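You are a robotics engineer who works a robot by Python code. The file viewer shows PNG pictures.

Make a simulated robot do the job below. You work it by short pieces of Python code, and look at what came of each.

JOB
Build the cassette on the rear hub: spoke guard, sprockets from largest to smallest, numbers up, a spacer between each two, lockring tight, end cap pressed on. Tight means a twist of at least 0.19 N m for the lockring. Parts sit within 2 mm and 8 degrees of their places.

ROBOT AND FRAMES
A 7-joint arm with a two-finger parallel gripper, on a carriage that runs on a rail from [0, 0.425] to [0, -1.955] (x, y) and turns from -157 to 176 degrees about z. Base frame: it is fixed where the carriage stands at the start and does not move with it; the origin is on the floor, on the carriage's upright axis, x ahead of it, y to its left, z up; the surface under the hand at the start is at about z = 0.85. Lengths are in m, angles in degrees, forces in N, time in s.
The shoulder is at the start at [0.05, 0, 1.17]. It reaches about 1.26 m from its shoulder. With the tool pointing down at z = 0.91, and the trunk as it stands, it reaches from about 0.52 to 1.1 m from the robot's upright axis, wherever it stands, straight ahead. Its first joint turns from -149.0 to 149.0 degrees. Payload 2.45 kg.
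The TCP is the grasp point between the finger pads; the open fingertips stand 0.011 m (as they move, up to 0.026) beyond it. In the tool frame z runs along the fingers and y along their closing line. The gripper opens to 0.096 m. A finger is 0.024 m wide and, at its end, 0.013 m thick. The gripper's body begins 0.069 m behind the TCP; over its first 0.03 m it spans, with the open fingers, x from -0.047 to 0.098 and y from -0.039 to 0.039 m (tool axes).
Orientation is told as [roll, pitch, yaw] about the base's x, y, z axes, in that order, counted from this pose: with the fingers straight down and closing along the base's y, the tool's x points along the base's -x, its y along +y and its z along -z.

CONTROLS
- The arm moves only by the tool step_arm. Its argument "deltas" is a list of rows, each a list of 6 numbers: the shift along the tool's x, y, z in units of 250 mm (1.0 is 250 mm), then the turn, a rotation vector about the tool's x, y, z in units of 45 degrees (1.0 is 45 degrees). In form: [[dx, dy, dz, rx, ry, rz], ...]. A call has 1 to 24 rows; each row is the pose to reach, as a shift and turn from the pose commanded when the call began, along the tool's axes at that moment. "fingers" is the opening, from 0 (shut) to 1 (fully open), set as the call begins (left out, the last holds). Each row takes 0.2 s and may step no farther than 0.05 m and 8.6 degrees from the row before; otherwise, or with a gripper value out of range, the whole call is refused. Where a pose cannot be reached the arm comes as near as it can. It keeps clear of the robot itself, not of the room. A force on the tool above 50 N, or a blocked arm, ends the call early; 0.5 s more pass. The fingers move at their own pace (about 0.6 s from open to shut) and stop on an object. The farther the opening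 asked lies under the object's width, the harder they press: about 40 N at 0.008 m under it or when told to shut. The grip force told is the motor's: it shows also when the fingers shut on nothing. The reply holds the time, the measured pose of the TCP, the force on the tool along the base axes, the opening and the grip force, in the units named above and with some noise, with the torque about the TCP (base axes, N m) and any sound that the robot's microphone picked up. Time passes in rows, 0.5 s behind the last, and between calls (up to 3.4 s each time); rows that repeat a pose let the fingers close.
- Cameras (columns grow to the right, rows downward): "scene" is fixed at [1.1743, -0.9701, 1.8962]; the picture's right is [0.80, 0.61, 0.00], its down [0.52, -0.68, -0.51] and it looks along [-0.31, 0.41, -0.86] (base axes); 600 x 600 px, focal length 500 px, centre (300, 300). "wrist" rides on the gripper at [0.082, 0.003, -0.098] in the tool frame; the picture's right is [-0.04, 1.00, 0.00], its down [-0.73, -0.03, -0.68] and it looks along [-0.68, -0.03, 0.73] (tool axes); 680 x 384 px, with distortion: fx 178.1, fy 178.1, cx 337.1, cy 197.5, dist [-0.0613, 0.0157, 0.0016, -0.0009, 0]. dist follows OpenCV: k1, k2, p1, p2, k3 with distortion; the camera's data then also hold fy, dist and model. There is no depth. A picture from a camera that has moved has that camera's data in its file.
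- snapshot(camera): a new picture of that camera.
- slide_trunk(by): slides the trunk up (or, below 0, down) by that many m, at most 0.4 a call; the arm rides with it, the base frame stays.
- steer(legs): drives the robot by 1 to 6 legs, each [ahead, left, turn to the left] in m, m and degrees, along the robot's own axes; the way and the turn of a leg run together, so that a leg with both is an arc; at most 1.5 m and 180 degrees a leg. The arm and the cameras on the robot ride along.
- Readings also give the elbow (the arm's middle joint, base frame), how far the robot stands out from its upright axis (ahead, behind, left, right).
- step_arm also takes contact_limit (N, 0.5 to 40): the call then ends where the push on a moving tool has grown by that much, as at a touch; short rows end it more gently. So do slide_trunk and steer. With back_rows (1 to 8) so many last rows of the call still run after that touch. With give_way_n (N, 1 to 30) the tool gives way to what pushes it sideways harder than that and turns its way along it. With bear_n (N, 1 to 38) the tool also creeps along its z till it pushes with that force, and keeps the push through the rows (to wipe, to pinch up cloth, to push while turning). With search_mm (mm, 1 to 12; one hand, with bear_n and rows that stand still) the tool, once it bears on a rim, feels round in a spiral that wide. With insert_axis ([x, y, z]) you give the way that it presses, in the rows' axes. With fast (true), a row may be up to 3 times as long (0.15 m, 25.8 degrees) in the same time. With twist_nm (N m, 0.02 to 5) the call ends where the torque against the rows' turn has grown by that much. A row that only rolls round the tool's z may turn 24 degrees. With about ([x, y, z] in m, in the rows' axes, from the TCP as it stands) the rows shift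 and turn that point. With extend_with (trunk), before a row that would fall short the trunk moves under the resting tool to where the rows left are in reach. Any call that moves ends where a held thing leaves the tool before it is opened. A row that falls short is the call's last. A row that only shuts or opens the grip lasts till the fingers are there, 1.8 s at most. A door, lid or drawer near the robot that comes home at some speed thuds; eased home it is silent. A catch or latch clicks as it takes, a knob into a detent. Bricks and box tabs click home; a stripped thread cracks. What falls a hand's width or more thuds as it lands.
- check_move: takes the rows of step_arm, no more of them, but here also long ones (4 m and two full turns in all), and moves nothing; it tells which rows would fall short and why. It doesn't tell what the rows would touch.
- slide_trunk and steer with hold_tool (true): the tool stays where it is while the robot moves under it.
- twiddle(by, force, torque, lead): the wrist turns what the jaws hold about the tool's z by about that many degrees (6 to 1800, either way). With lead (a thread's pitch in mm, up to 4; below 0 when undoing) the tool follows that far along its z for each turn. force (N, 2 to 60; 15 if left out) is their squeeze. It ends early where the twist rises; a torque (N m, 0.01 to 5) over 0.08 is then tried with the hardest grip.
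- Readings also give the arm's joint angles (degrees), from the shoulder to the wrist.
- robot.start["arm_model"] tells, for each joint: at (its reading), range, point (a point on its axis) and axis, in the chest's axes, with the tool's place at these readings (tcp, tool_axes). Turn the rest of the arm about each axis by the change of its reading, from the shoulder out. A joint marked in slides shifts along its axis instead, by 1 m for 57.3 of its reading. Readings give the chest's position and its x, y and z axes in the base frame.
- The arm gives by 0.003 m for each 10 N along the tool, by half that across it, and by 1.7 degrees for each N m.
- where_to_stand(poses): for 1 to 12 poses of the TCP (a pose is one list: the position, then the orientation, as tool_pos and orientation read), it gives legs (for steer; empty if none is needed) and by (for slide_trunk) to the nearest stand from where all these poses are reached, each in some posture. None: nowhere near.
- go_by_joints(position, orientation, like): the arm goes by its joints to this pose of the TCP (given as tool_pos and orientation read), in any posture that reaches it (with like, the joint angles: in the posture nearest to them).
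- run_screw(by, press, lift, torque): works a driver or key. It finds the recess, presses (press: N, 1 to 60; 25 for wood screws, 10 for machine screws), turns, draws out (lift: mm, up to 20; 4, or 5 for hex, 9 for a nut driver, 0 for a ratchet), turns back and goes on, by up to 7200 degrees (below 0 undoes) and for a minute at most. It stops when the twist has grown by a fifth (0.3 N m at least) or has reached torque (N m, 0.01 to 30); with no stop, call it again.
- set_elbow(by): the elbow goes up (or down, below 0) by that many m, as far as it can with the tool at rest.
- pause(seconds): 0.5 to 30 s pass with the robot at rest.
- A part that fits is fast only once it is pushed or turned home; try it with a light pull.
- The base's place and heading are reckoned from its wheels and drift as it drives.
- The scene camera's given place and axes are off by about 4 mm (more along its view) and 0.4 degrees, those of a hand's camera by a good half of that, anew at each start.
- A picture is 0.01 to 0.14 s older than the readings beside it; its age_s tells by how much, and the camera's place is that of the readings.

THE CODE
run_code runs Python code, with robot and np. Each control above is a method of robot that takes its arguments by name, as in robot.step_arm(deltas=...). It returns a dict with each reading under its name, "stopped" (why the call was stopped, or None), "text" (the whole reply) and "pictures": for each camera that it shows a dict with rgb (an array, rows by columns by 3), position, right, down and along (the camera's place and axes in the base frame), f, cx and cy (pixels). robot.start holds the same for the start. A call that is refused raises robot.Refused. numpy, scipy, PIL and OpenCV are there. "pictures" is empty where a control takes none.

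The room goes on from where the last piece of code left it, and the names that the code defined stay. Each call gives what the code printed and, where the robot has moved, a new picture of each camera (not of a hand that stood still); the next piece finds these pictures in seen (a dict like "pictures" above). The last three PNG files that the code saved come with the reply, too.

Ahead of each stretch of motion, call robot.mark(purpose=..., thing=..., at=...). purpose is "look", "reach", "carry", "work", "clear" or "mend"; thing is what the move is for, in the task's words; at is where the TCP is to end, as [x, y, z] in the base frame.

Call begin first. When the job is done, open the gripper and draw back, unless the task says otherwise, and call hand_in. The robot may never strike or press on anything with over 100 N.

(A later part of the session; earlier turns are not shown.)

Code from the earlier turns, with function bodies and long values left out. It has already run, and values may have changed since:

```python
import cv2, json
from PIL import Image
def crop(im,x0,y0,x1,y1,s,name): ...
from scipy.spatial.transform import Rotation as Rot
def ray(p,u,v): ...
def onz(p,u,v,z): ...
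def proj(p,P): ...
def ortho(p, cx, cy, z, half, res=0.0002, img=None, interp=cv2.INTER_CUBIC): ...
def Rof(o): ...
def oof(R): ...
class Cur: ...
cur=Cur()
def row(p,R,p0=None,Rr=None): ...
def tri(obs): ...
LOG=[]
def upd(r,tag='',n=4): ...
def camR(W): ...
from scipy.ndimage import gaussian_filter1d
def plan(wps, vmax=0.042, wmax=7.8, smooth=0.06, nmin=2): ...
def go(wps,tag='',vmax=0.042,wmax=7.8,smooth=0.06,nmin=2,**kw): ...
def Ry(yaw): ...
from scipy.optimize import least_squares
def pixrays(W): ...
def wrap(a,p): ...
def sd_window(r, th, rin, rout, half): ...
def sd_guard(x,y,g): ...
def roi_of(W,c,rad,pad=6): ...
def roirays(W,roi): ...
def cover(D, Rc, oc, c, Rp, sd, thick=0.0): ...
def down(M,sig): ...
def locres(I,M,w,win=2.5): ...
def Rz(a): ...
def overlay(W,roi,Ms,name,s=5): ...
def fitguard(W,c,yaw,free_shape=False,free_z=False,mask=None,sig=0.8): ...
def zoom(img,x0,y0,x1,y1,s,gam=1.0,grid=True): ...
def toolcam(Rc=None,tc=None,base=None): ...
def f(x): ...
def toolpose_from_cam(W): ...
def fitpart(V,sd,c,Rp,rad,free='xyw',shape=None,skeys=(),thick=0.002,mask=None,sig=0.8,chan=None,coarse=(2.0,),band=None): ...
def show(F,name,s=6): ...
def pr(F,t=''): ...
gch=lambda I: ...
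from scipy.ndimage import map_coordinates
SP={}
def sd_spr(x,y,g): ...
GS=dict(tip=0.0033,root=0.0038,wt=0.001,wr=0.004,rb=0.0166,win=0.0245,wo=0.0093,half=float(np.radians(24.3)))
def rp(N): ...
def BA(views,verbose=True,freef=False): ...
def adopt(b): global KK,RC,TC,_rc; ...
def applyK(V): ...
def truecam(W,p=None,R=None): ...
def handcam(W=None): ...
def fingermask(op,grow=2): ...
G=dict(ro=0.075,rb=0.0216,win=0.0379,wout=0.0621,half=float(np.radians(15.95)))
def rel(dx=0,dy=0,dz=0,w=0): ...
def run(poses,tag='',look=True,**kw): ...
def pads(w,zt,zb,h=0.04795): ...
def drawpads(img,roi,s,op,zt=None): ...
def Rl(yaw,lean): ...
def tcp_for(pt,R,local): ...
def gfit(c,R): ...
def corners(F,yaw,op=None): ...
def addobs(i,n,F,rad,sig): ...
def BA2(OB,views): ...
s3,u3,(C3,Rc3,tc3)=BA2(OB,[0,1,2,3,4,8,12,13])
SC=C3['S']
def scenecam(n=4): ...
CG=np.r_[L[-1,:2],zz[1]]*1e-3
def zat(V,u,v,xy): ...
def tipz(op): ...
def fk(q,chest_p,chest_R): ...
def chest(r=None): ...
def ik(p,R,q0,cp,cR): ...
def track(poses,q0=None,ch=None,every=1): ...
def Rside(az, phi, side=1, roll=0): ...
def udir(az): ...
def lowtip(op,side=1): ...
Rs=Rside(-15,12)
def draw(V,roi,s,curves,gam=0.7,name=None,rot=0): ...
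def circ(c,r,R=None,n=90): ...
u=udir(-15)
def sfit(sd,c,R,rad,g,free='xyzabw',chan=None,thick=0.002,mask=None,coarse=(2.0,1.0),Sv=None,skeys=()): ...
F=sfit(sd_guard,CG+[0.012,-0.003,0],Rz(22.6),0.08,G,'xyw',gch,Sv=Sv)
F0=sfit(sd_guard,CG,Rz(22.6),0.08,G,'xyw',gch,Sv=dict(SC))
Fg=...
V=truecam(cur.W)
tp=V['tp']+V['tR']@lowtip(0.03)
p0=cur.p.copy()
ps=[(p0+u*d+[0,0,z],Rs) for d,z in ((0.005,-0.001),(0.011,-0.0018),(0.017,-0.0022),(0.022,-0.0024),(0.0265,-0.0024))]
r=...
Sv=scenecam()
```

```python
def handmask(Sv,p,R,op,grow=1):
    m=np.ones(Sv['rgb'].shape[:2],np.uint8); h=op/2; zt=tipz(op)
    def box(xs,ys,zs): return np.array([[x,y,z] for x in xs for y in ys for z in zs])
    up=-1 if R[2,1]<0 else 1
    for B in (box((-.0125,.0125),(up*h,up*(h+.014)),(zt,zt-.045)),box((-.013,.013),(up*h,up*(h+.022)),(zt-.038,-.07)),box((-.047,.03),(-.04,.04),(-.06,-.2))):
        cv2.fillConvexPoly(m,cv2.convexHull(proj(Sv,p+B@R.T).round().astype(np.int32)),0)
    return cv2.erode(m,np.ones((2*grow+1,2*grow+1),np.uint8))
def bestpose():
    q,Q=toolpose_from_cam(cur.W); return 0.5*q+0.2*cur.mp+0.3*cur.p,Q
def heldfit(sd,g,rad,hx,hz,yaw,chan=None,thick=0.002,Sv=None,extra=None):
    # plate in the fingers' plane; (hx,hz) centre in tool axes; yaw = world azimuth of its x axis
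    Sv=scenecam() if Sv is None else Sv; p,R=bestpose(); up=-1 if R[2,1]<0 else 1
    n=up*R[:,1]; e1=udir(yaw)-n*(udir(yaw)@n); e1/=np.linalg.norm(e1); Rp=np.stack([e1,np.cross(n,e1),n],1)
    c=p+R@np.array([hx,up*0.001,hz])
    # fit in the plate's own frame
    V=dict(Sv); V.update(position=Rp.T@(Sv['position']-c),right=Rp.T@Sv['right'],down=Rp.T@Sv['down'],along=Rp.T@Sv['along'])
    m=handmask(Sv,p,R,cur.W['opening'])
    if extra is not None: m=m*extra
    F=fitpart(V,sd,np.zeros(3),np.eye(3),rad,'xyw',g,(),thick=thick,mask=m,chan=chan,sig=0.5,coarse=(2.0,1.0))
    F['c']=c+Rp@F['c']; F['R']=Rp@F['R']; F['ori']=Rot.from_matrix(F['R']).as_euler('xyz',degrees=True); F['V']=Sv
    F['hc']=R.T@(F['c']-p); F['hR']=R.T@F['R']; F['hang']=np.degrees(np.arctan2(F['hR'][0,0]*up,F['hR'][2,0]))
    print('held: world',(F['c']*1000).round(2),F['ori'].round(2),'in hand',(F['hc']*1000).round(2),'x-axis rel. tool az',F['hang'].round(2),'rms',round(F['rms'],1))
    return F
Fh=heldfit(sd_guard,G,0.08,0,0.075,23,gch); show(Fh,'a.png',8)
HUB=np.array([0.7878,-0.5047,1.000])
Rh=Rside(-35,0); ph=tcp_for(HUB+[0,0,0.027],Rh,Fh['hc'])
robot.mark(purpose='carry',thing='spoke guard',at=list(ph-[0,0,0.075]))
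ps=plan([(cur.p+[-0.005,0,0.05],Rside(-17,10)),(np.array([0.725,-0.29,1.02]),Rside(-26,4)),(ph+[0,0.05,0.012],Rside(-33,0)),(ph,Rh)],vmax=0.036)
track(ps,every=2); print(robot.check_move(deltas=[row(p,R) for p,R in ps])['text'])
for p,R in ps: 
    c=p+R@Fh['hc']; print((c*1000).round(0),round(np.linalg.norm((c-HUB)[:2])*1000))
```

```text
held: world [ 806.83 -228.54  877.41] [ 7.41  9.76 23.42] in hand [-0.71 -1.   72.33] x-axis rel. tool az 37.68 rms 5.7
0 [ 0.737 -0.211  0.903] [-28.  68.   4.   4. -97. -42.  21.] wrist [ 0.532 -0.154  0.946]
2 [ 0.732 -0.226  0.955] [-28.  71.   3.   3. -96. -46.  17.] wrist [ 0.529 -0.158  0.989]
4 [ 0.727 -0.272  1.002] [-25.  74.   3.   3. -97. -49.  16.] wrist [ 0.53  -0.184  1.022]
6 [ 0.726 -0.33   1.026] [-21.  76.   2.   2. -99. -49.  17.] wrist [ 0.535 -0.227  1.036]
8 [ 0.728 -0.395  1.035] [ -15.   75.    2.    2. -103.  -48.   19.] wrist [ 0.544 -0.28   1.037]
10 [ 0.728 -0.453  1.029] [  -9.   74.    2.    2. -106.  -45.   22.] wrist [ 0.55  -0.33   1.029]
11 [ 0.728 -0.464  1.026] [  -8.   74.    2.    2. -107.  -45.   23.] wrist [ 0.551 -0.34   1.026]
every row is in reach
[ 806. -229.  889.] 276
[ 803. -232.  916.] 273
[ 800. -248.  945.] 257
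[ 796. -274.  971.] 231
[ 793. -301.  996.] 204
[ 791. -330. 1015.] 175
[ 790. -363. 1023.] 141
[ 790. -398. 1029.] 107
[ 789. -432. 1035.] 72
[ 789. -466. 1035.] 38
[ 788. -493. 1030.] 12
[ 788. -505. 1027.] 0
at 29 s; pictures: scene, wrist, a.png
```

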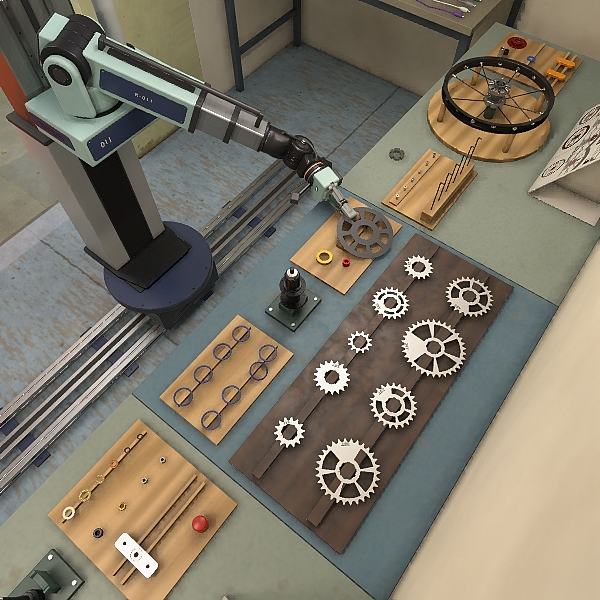

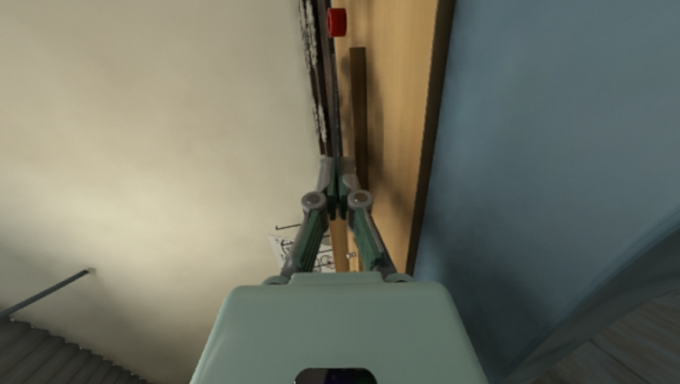

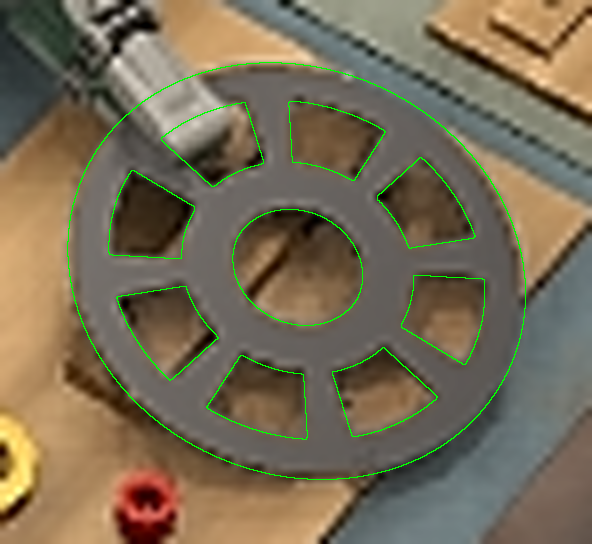

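```python
r=run(ps,'guard over hub')
Fh2=heldfit(sd_guard,G,0.08,Fh['hc'][0],Fh['hc'][2],-35+Fh['hang'],gch); show(Fh2,'b.png',9)
V=truecam(cur.W)
draw(V,(310,60,460,190),10,[],name='a.png',rot=-1,gam=0.55);
```

```text
[20] guard over hub t=32.3 pos=[0.7301, -0.4648, 1.0273] ori=[-89.8, 0.1, 55.1] F=[0.4, -0.1, -1.7] M=[-0.02, -0.02, 0.02] open=0.0018 grip=36.1 stopped=None
    cmd [ 728.1 -463.8 1026. ] [-90.   0.  55.] cam-pose [ 729.5 -464.9 1028.7] [-89.92   0.14  55.19]
held: world [ 789.41 -505.18 1028.5 ] [-0.06  0.15  2.78] in hand [-1.02 -1.   72.62] x-axis rel. tool az 37.59 rms 8.1
at 32 s; pictures: scene, wrist, b.png, a.png
```

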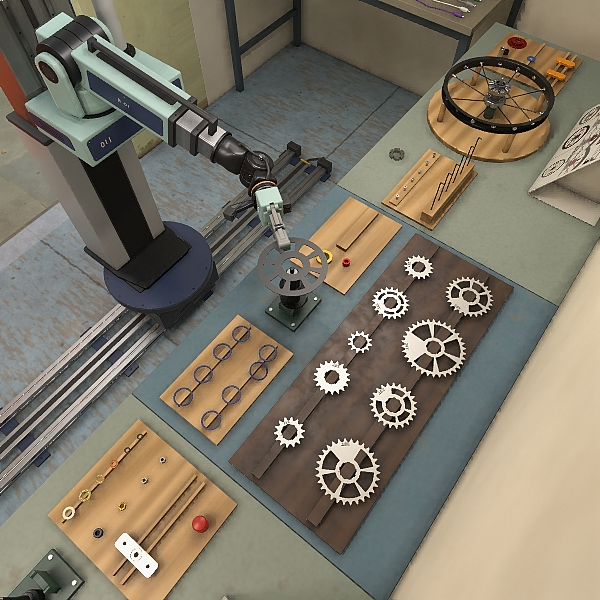

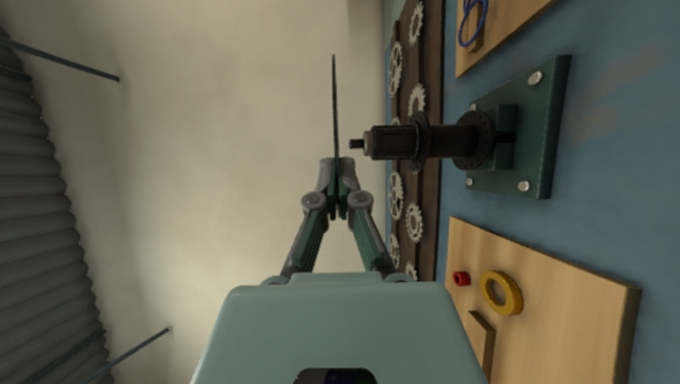

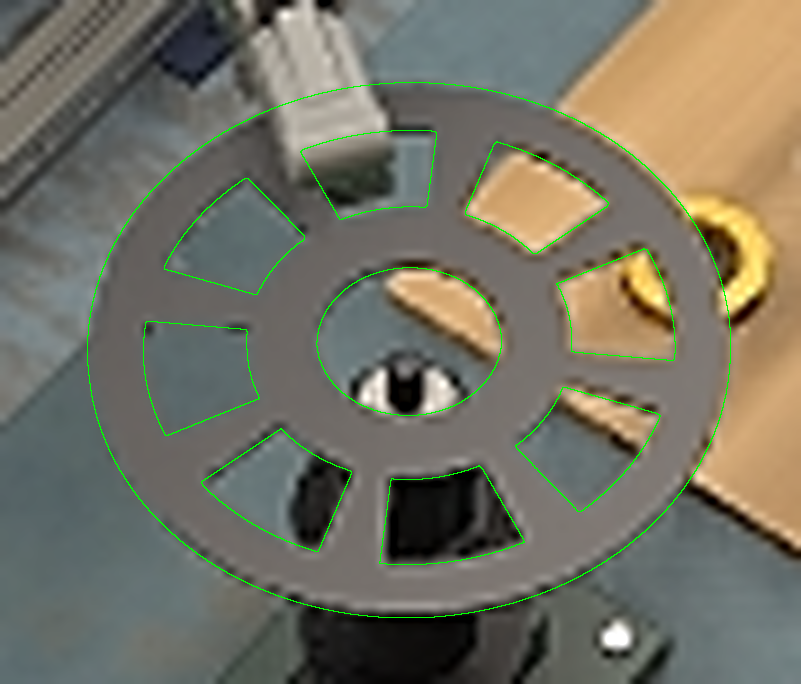

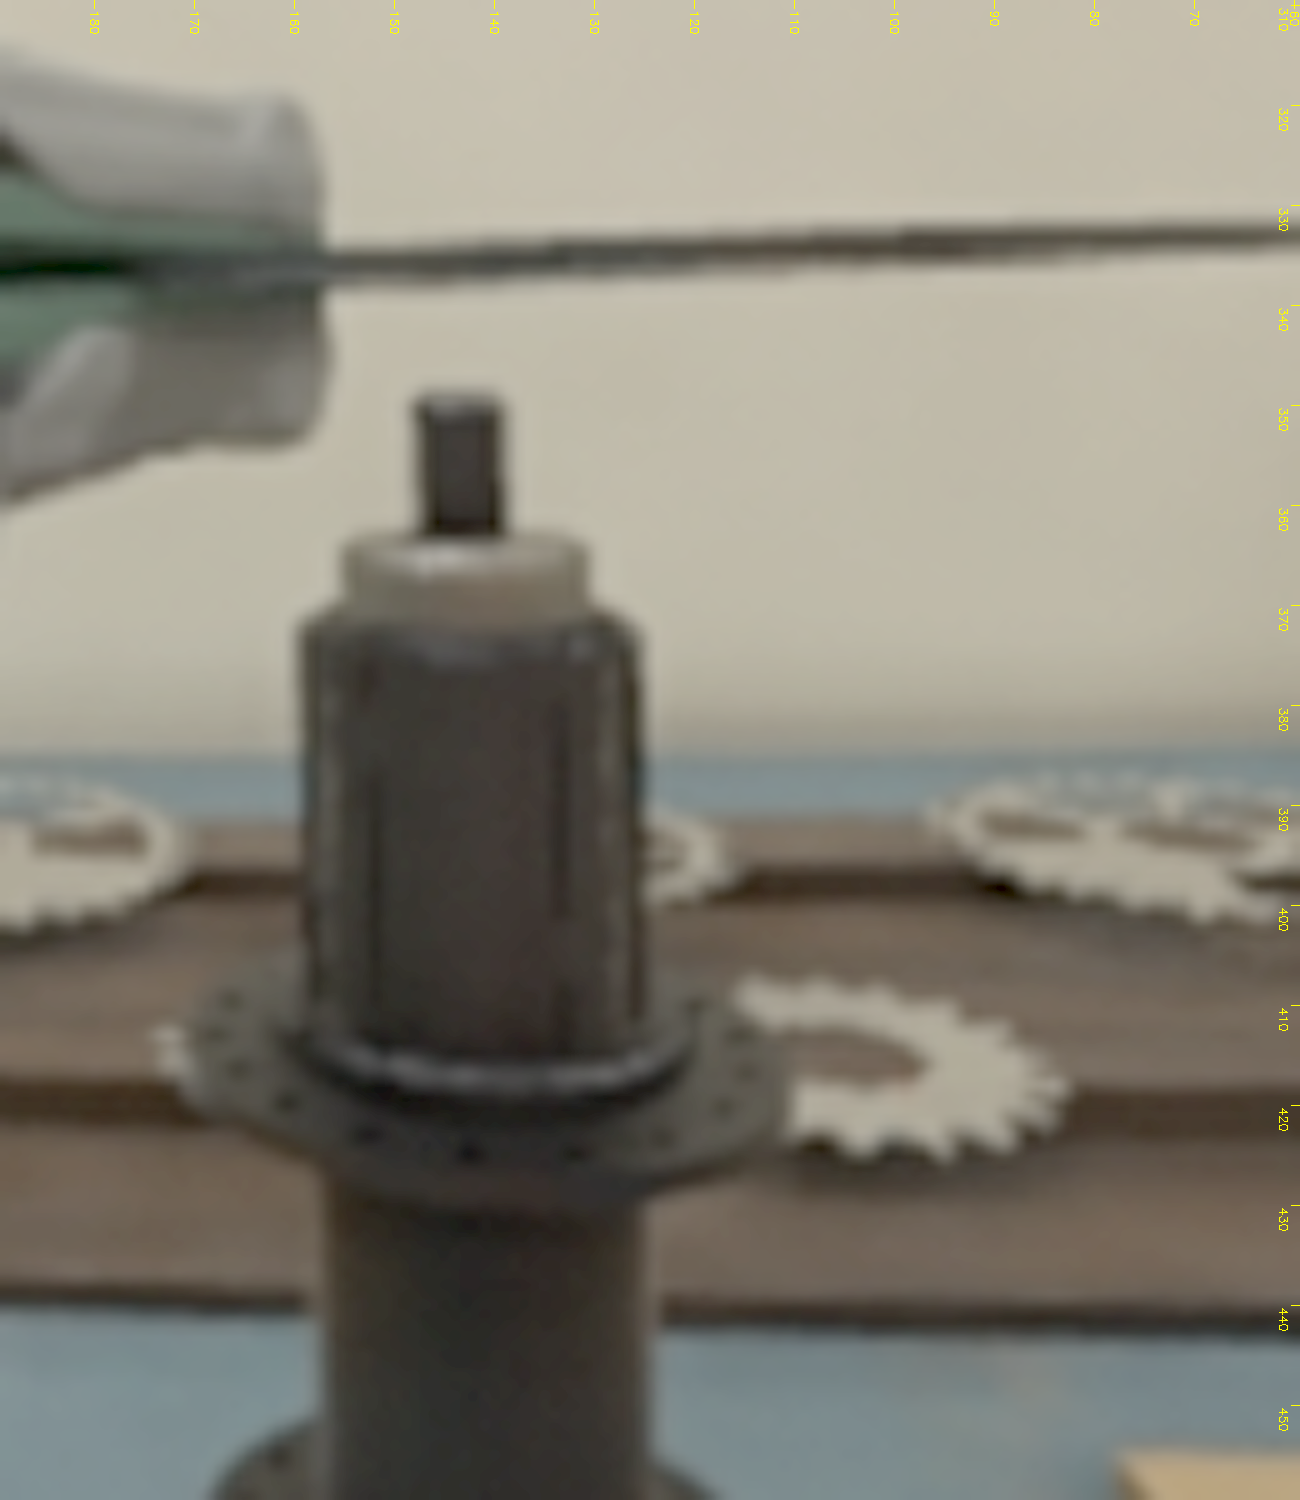

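```python
def sideview(V,c,zr=(0.92,1.035),hw=0.045,res=0.0001,gam=0.55,name=None,grid=True):
    d=(np.array(c)-V['position'])[:2]; d/=np.linalg.norm(d); rgt=np.array([d[1],-d[0],0])
    s=np.arange(-hw,hw,res)+res/2; z=np.arange(zr[1],zr[0],-res)-res/2
    Sg,Z=np.meshgrid(s,z); P=np.r_[c[:2],0]+Sg.reshape(-1,1)*rgt+Z.reshape(-1,1)*np.array([0,0,1.])
    uv=proj(V,P).astype(np.float32); o=cv2.remap(V['rgb'],uv[:,0].reshape(Z.shape),uv[:,1].reshape(Z.shape),cv2.INTER_CUBIC)
    img=(255*(o/255.)**gam).astype(np.uint8).copy()
    if grid:
        for zz in np.arange(np.ceil(zr[0]*200)/200,zr[1],0.005):
            Y=int((zr[1]-zz)/res); cv2.line(img,(0,Y),(25,Y),(255,255,0),1); cv2.putText(img,'%d'%round(zz*1000),(28,Y+4),0,0.45,(255,255,0),1)
        for ss in np.arange(-0.04,0.041,0.005):
            X=int((ss+hw)/res); cv2.line(img,(X,0),(X,15),(255,255,0),1); cv2.putText(img,'%d'%round(ss*1000),(X-8,30),0,0.45,(255,255,0),1)
    if name: Image.fromarray(img).save(name)
    return o.astype(float),s,z,rgt,img
p,R=bestpose(); V=truecam(cur.W,p,R)
o,s_,z_,rgt,img=sideview(V,HUB,name='a.png')
g=o.mean(2)
def edges(zc,dz=0.001):
    pr_=g[np.abs(z_-zc)<dz].mean(0); d=gaussian_filter1d(pr_,3,order=1); i=np.argmin(np.where((s_<0)&(s_>-0.022),d,0)); j=np.argmax(np.where((s_>0)&(s_<0.022),d,0)); return s_[i]*1000,s_[j]*1000
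for zc in (1.01,1.005,0.996,0.988,0.984,0.98): e=edges(zc); print(zc,np.round(e,2),round(np.mean(e),2),round(e[1]-e[0],2))
print(V['position'],rgt)
```

```text
1.01 [-3.55  5.25] 0.85 8.8
1.005 [-3.65  5.25] 0.8 8.9
0.996 [-11.35  13.05] 0.85 24.4
0.988 [-16.25  17.95] 0.85 34.2
0.984 [-16.15  17.85] 0.85 34.0
0.98 [-15.95  17.85] 0.95 33.8
[ 0.6023 -0.478   1.0254] [-0.1426 -0.9898  0.    ]
at 32 s; pictures: a.png
```

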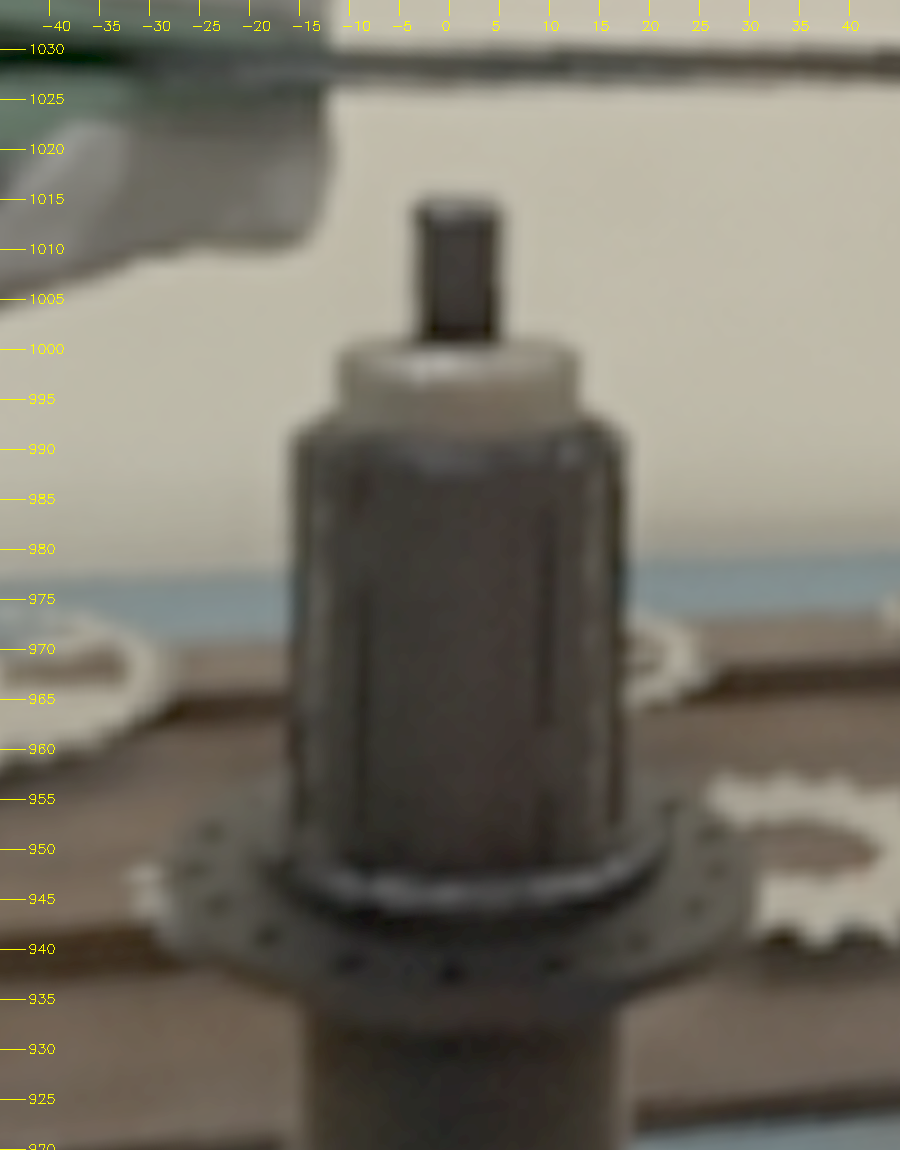

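```python
def cyl_layers(V,D,c,cyls):
    # returns list of visible masks (side, top) for coaxial cylinders given bottom to top: (r,z0,z1)
    d=D@camR(V).T; o=V['position']-np.r_[c[:2],0]; vis=np.ones(D.shape[:2]); out=[]
    dd=d[...,0]**2+d[...,1]**2; tstar=-(o[0]*d[...,0]+o[1]*d[...,1])/np.maximum(dd,1e-9)
    def cov(s):
        gy,gx=np.gradient(s); g=np.maximum(np.hypot(gx,gy),1e-5); return np.clip(0.5-s/(1.5*g),0,1)
    for r_,z0,z1 in cyls[::-1]:
        dz=np.where(np.abs(d[...,2])<1e-6,-1e-6,d[...,2]); t1=(z1-o[2])/dz; t0=(z0-o[2])/dz
        top=cov(np.hypot(o[0]+t1*d[...,0],o[1]+t1*d[...,1])-r_)*(t1>0)*(o[2]>z1)
        t=np.clip(tstar,np.maximum(np.minimum(t0,t1),0),np.maximum(np.maximum(t0,t1),0))
        allm=np.maximum(cov(np.hypot(o[0]+t*d[...,0],o[1]+t*d[...,1])-r_),top)
        out+=[np.minimum(top,vis),np.clip(np.minimum(allm,vis)-np.minimum(top,vis),0,1)]; vis=np.clip(vis-allm,0,1)
    return out+[vis]
HC=[(0.030,0.947,0.9495),(0.0203,0.9495,0.953),(0.017,0.953,0.991),(0.0152,0.991,0.9933),(0.0122,0.9933,1.0),(0.0045,1.0,1.015)]
def fithub(V,c,cyls,roi,sig,mask=None,freez=False,name=None):
    D=roirays(V,roi); x0,y0,x1,y1=roi; I=V['rgb'][y0:y1,x0:x1].astype(float).reshape(-1,3)
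    w=np.ones(len(I)) if mask is None else mask[y0:y1,x0:x1].ravel().astype(float)
    def model(x):
        cy=[(r_,z0+x[2]*1e-3*freez,z1+x[2]*1e-3*freez) for r_,z0,z1 in cyls]
        A=np.stack([down(m,sig).ravel() for m in cyl_layers(V,D,np.array(c)+np.r_[x[:2],0]*1e-3,cy)],1)
        co=np.linalg.solve((A*w[:,None]).T@A+0.02*np.eye(A.shape[1]),(A*w[:,None]).T@I+0.02*40); return A@co
    f=lambda x: np.r_[((model(x-20)-I)*w[:,None]).ravel(),(x-20)*0.1]
    s=least_squares(f,np.zeros(3)+20,diff_step=3e-3,loss='soft_l1',f_scale=8,max_nfev=20); x=s.x-20
    if name:
        a=np.hstack([I.reshape(y1-y0,x1-x0,3),model(x).reshape(y1-y0,x1-x0,3)]).clip(0,255)
        Image.fromarray(cv2.resize((255*(a/255)**0.6).astype(np.uint8),None,fx=700/(x1-x0),fy=700/(x1-x0),interpolation=cv2.INTER_CUBIC)).save(name)
    return np.array(c)+x*1e-3*[1,1,freez],np.sqrt(np.mean(s.fun**2))
print(fithub(dict(SC),HUB,HC,(282,263,303,282),0.4,name='a.png'))
print(fithub(C3[2],HUB,HC,(143,0,190,47),0.9,name='b.png'))
print(fithub(C3[1],HUB,HC,(248,0,276,22),0.9))
# red stripe in the scene picture
img=SC['rgb'].astype(float); red=img[...,0]-0.5*(img[...,1]+img[...,2])
az=np.arange(-140,40,2.0); prof=[]
hs,_=fithub(dict(SC),HUB,HC,(282,263,303,282),0.4)
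for a in az:
    P=np.array([hs*[1,1,0]+0.0165*udir(a)+[0,0,z] for z in np.linspace(0.958,0.987,30)]); uv=proj(SC,P)
    prof.append(map_coordinates(red,[uv[:,1],uv[:,0]],order=3).mean())
print(dict(zip(az[10:40],np.round(prof[10:40],1))))
```

```text
(array([ 0.7875, -0.5044,  1.    ]), np.float64(30.183922404444584))
(array([ 0.7878, -0.5046,  1.    ]), np.float64(17.618028171019443))
(array([ 0.7874, -0.5047,  1.    ]), np.float64(9.73907608901572))
{np.float64(-120.0): np.float64(4.0), np.float64(-118.0): np.float64(4.1), np.float64(-116.0): np.float64(4.2), np.float64(-114.0): np.float64(4.4), np.float64(-112.0): np.float64(4.7), np.float64(-110.0): np.float64(5.1), np.float64(-108.0): np.float64(5.7), np.float64(-106.0): np.float64(6.4), np.float64(-104.0): np.float64(7.4), np.float64(-102.0): np.float64(8.7), np.float64(-100.0): np.float64(10.2), np.float64(-98.0): np.float64(11.9), np.float64(-96.0): np.float64(13.9), np.float64(-94.0): np.float64(16.0), np.float64(-92.0): np.float64(18.3), np.float64(-90.0): np.float64(20.6), np.float64(-88.0): np.float64(22.8), np.float64(-86.0): np.float64(24.5), np.float64(-84.0): np.float64(25.6), np.float64(-82.0): np.float64(25.7), np.float64(-80.0): np.float64(24.8), np.float64(-78.0): np.float64(23.0), np.float64(-76.0): np.float64(20.6), np.float64(-74.0): np.float64(17.8), np.float64(-72.0): np.float64(15.0), np.float64(-70.0): np.float64(12.2), np.float64(-68.0): np.float64(9.8), np.float64(-66.0): np.float64(7.7), np.float64(-64.0): np.float64(6.3), np.float64(-62.0): np.float64(5.4)}
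at 32 s; pictures: a.png, b.png
```

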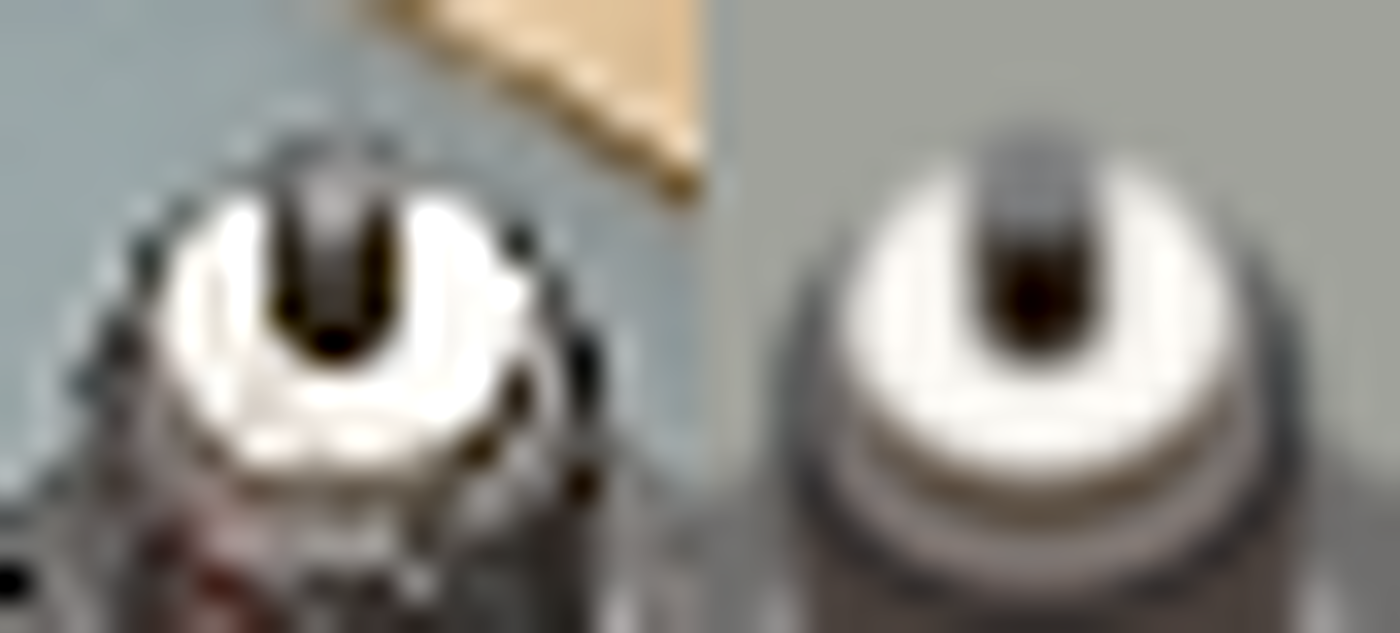

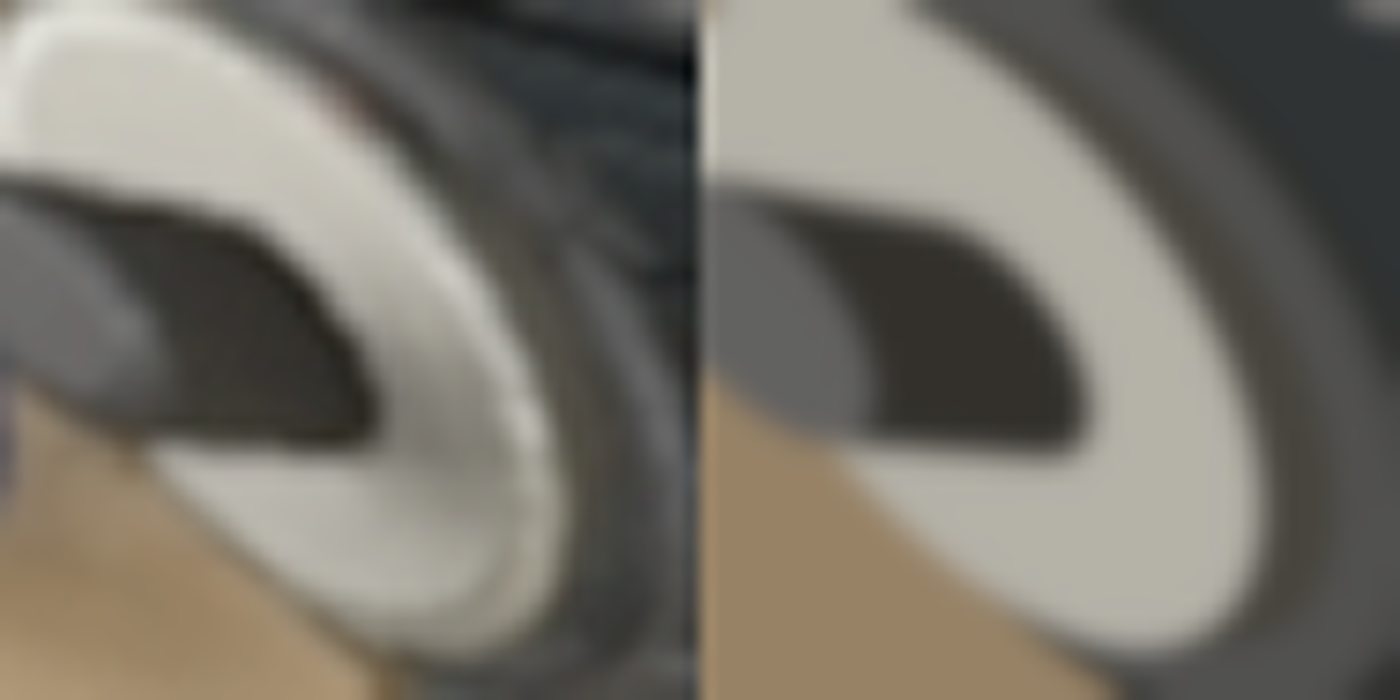

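```python
HUB=np.array([0.7876,-0.50455,1.0])
def partview(V,c,R,half,res=0.00005,gam=0.8):
    s=np.arange(-half,half,res)+res/2; X,Y=np.meshgrid(s,-s)
    uv=proj(V,np.array(c)+np.stack([X.ravel(),Y.ravel(),0*X.ravel()],1)@R.T).astype(np.float32)
    o=cv2.remap(V['rgb'],uv[:,0].reshape(X.shape),uv[:,1].reshape(X.shape),cv2.INTER_CUBIC); return (255*(o/255.)**gam)
acc=[]
for i,n in [(12,'E'),(13,'E'),(14,'E'),(12,'C'),(13,'C'),(14,'C'),(12,'G'),(13,'G'),(14,'G')]:
    V=truecam(LOG[i]); sp=SP[n]
    F=fitpart(V,sd_spr,sp['c'],Rz(sp['yaw']),rp(sp['N'])+0.008,'xyzabw',dict(GS,N=sp['N']),(),thick=0,sig=0.9,coarse=(),mask=fingermask(V['opening']))
    acc.append(partview(V,F['c'],F['R'],0.023,0.00007))
im=np.hstack([np.mean(acc[:3],0),np.mean(acc,0)]).astype(np.uint8).copy(); n_=im.shape[0]
for off in (0,n_):
    for a in range(0,360,20):
        e=np.array([np.cos(np.radians(a)),-np.sin(np.radians(a))]); c0=np.array([off+n_/2,n_/2])
        cv2.line(im,tuple((c0+e*0.020/0.00007).astype(int)),tuple((c0+e*0.022/0.00007).astype(int)),(0,0,255),1)
    cv2.circle(im,(off+n_//2,n_//2),int(0.017/0.00007),(0,255,0),1)
Image.fromarray(im).save('a.png')
def unwrap(V,c,r_,azs,zs):
    A,Z=np.meshgrid(np.radians(azs),zs); P=np.stack([c[0]+r_*np.cos(A.ravel()),c[1]+r_*np.sin(A.ravel()),Z.ravel()],1)
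    uv=proj(V,P).astype(np.float32); return cv2.remap(V['rgb'],uv[:,0].reshape(A.shape),uv[:,1].reshape(A.shape),cv2.INTER_CUBIC).astype(float)
azs=np.arange(0,360,0.25); zs=np.arange(0.997,0.95,-0.0002); rows=[]
p,R=bestpose(); V20=truecam(cur.W,p,R); V20['position']=V20['position']-rgt*0.0008
for V in (C3[2],V20,SC):
    o=unwrap(V,HUB,0.0165,azs,zs); a0=np.degrees(np.arctan2(*(V['position']-HUB)[1::-1])); o[:,np.abs(wrap(azs-a0,360))>85]=0
    rows.append((255*np.clip(o/110.,0,1)**0.7))
im=np.vstack(rows).astype(np.uint8).copy()
for a in range(0,360,20): cv2.putText(im,str(a),(a*4,12),0,0.4,(255,255,0),1); cv2.line(im,(a*4,14),(a*4,24),(255,255,0),1); cv2.line(im,(a*4,230),(a*4,245),(255,255,0),1); cv2.line(im,(a*4,465),(a*4,480),(255,255,0),1)
Image.fromarray(im).save('b.png')
```

```text
at 32 s; pictures: a.png, b.png
```

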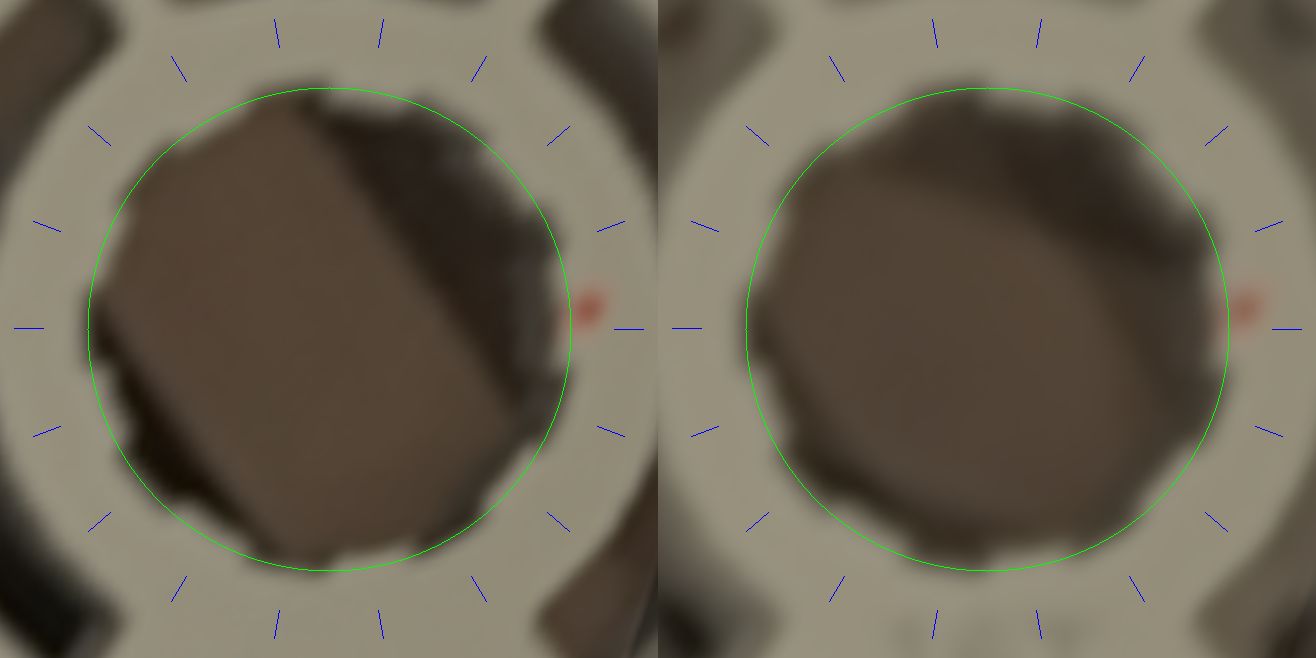

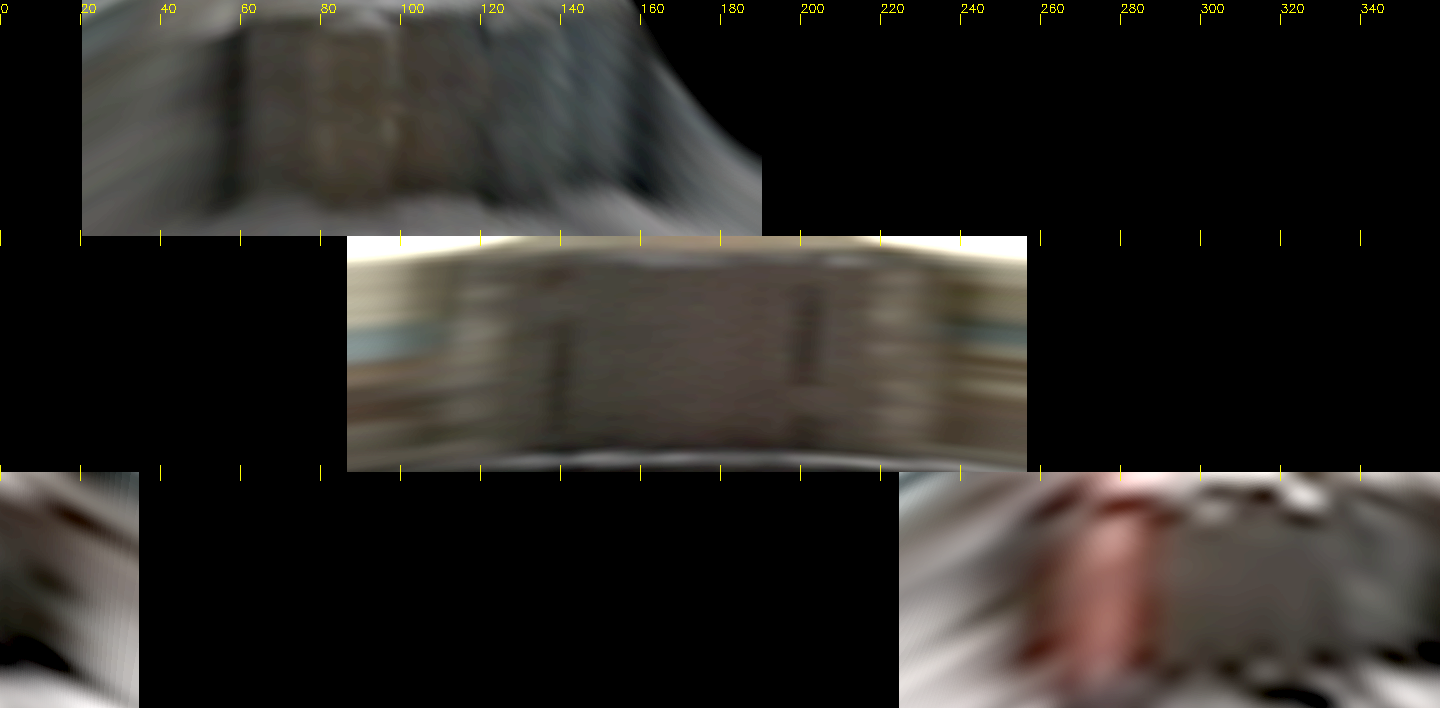

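```python
KEY=-89.9
p0=cur.p+[-0.0018,0.0005,0]
r=go([(p0+[0,0,-0.012],Rh),(p0+[0,0,-0.068],Rh)],'guard down',vmax=0.016,smooth=0.02)
def platez(V,c,s=(0.02,0.035),zr=(0.94,1.035)):
    pass
Fh3=heldfit(sd_guard,G,0.08,Fh2['hc'][0],Fh2['hc'][2],-35+Fh2['hang'],gch); show(Fh3,'b.png',9)
print('offset',(Fh3['c']-HUB)*1000)
p,R=bestpose(); V=truecam(cur.W,p,R)
o,s_,z_,rgt,img=sideview(V,HUB,zr=(0.93,1.025),name='a.png'); g=o.mean(2)
for zc in (1.01,0.996,0.984,0.97): e=edges(zc); print(zc,np.round(e,2),round(np.mean(e),2),round(e[1]-e[0],2))
print('guard lateral',(Fh3['c']-HUB)@rgt*1000)
```

```text
[21] guard down t=34.0 pos=[0.7264, -0.4651, 0.9589] ori=[-89.9, 0.3, 55.1] F=[0.2, 0.7, -0.6] M=[0.04, -0.04, 0.0] open=0.0018 grip=36.1 stopped=None
    cmd [ 726.3 -463.3  958. ] [-90.   0.  55.] cam-pose [ 726.  -465.7  959.2] [-89.78   0.21  55.01]
held: world [ 786.55 -505.02  959.52] [-0.03  0.3   2.88] in hand [-1.73 -1.   72.46] x-axis rel. tool az 37.88 rms 8.2
offset [ -1.0498  -0.4657 -40.4837]
1.01 [-3.15  5.95] 1.4 9.1
0.996 [-10.85  13.65] 1.4 24.5
0.984 [-15.45  18.55] 1.55 34.0
0.97 [-10.45  18.15] 3.85 28.6
guard lateral 0.6082570095632003
at 34 s; pictures: scene, wrist, b.png, a.png
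```

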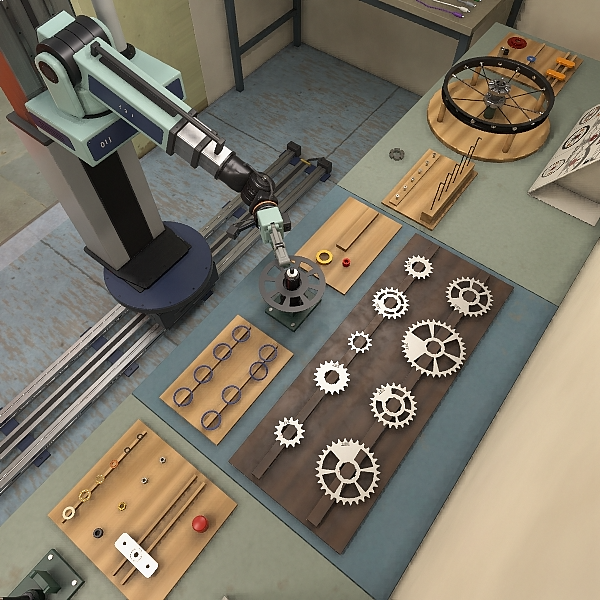

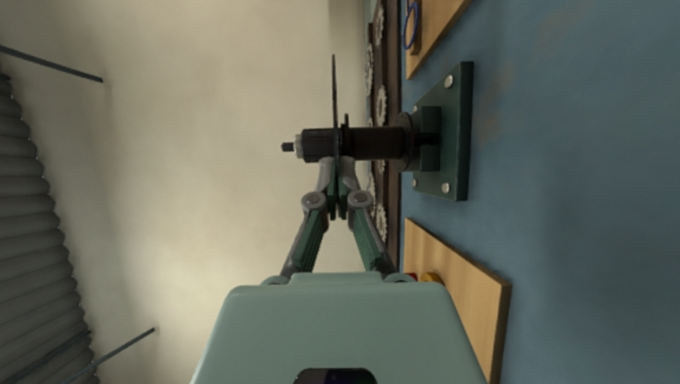

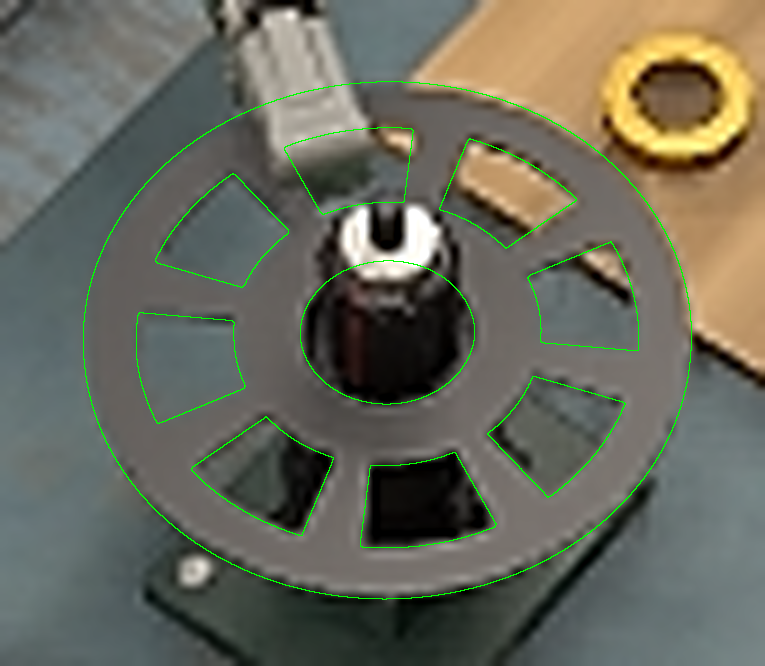

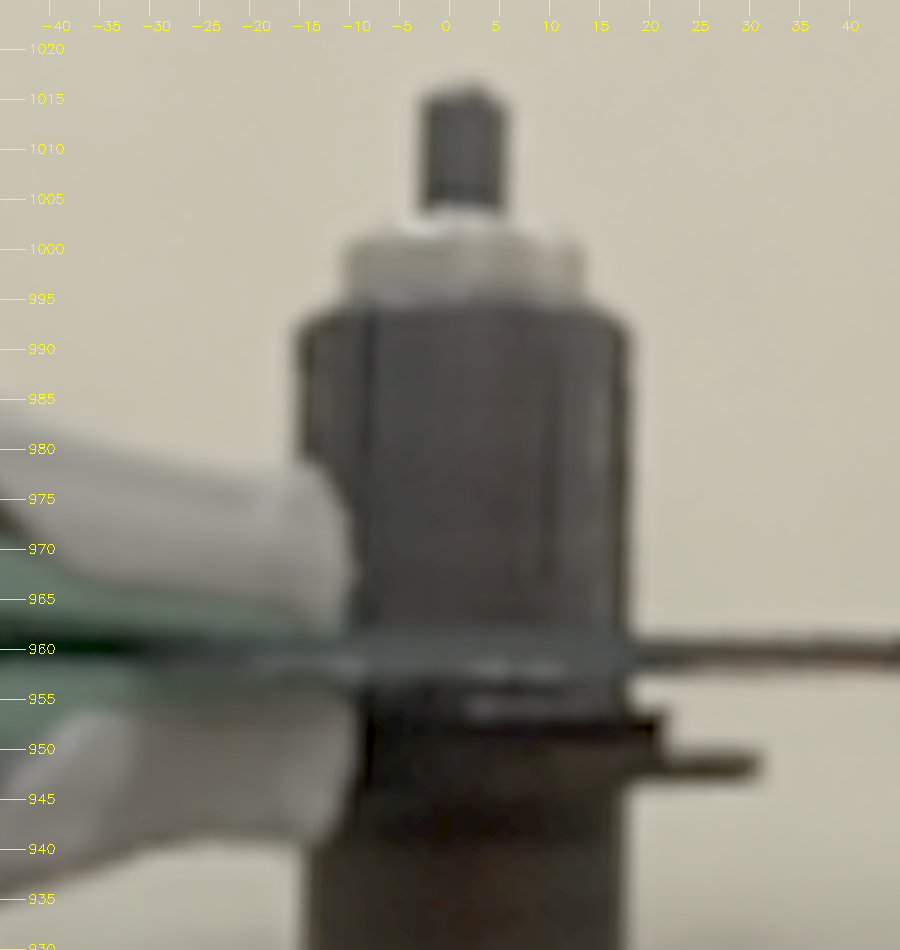

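```python
p0=cur.p+[0.0010,0.0004,0]
r=run([(p0+[0,0,-z],Rh) for z in (0.002,0.005,0.0075,0.010)],'guard seat',contact_limit=3)
Fh4=heldfit(sd_guard,G,0.08,Fh2['hc'][0],Fh2['hc'][2],-35+Fh2['hang'],gch); show(Fh4,'b.png',9)
print('offset',(Fh4['c']-HUB)*1000)
p,R=bestpose(); V=truecam(cur.W,p,R)
o,s_,z_,rgt,img=sideview(V,HUB,zr=(0.93,1.025),hw=0.06,name='a.png')
```

```text
[22] guard seat t=35.6 pos=[0.7272, -0.4645, 0.951] ori=[-89.9, 0.1, 55.1] F=[0.0, -0.7, -0.3] M=[-0.01, -0.01, 0.01] open=0.0018 grip=36.1 stopped=stopped in row 4: the force on the tool changed by as much as was asked; the commanded pose now lies on the row's line, as far along as the tool got
    cmd [ 727.3 -462.9  951. ] [-90.   0.  55.] cam-pose [ 727.1 -464.6  951.1] [-89.92   0.15  55.04]
held: world [ 786.52 -504.56  951.92] [-0.07  0.15  3.1 ] in hand [-0.79 -1.   71.83] x-axis rel. tool az 38.06 rms 8.2
offset [ -1.0826  -0.0069 -48.0752]
at 36 s; pictures: scene, wrist, b.png, a.png
```

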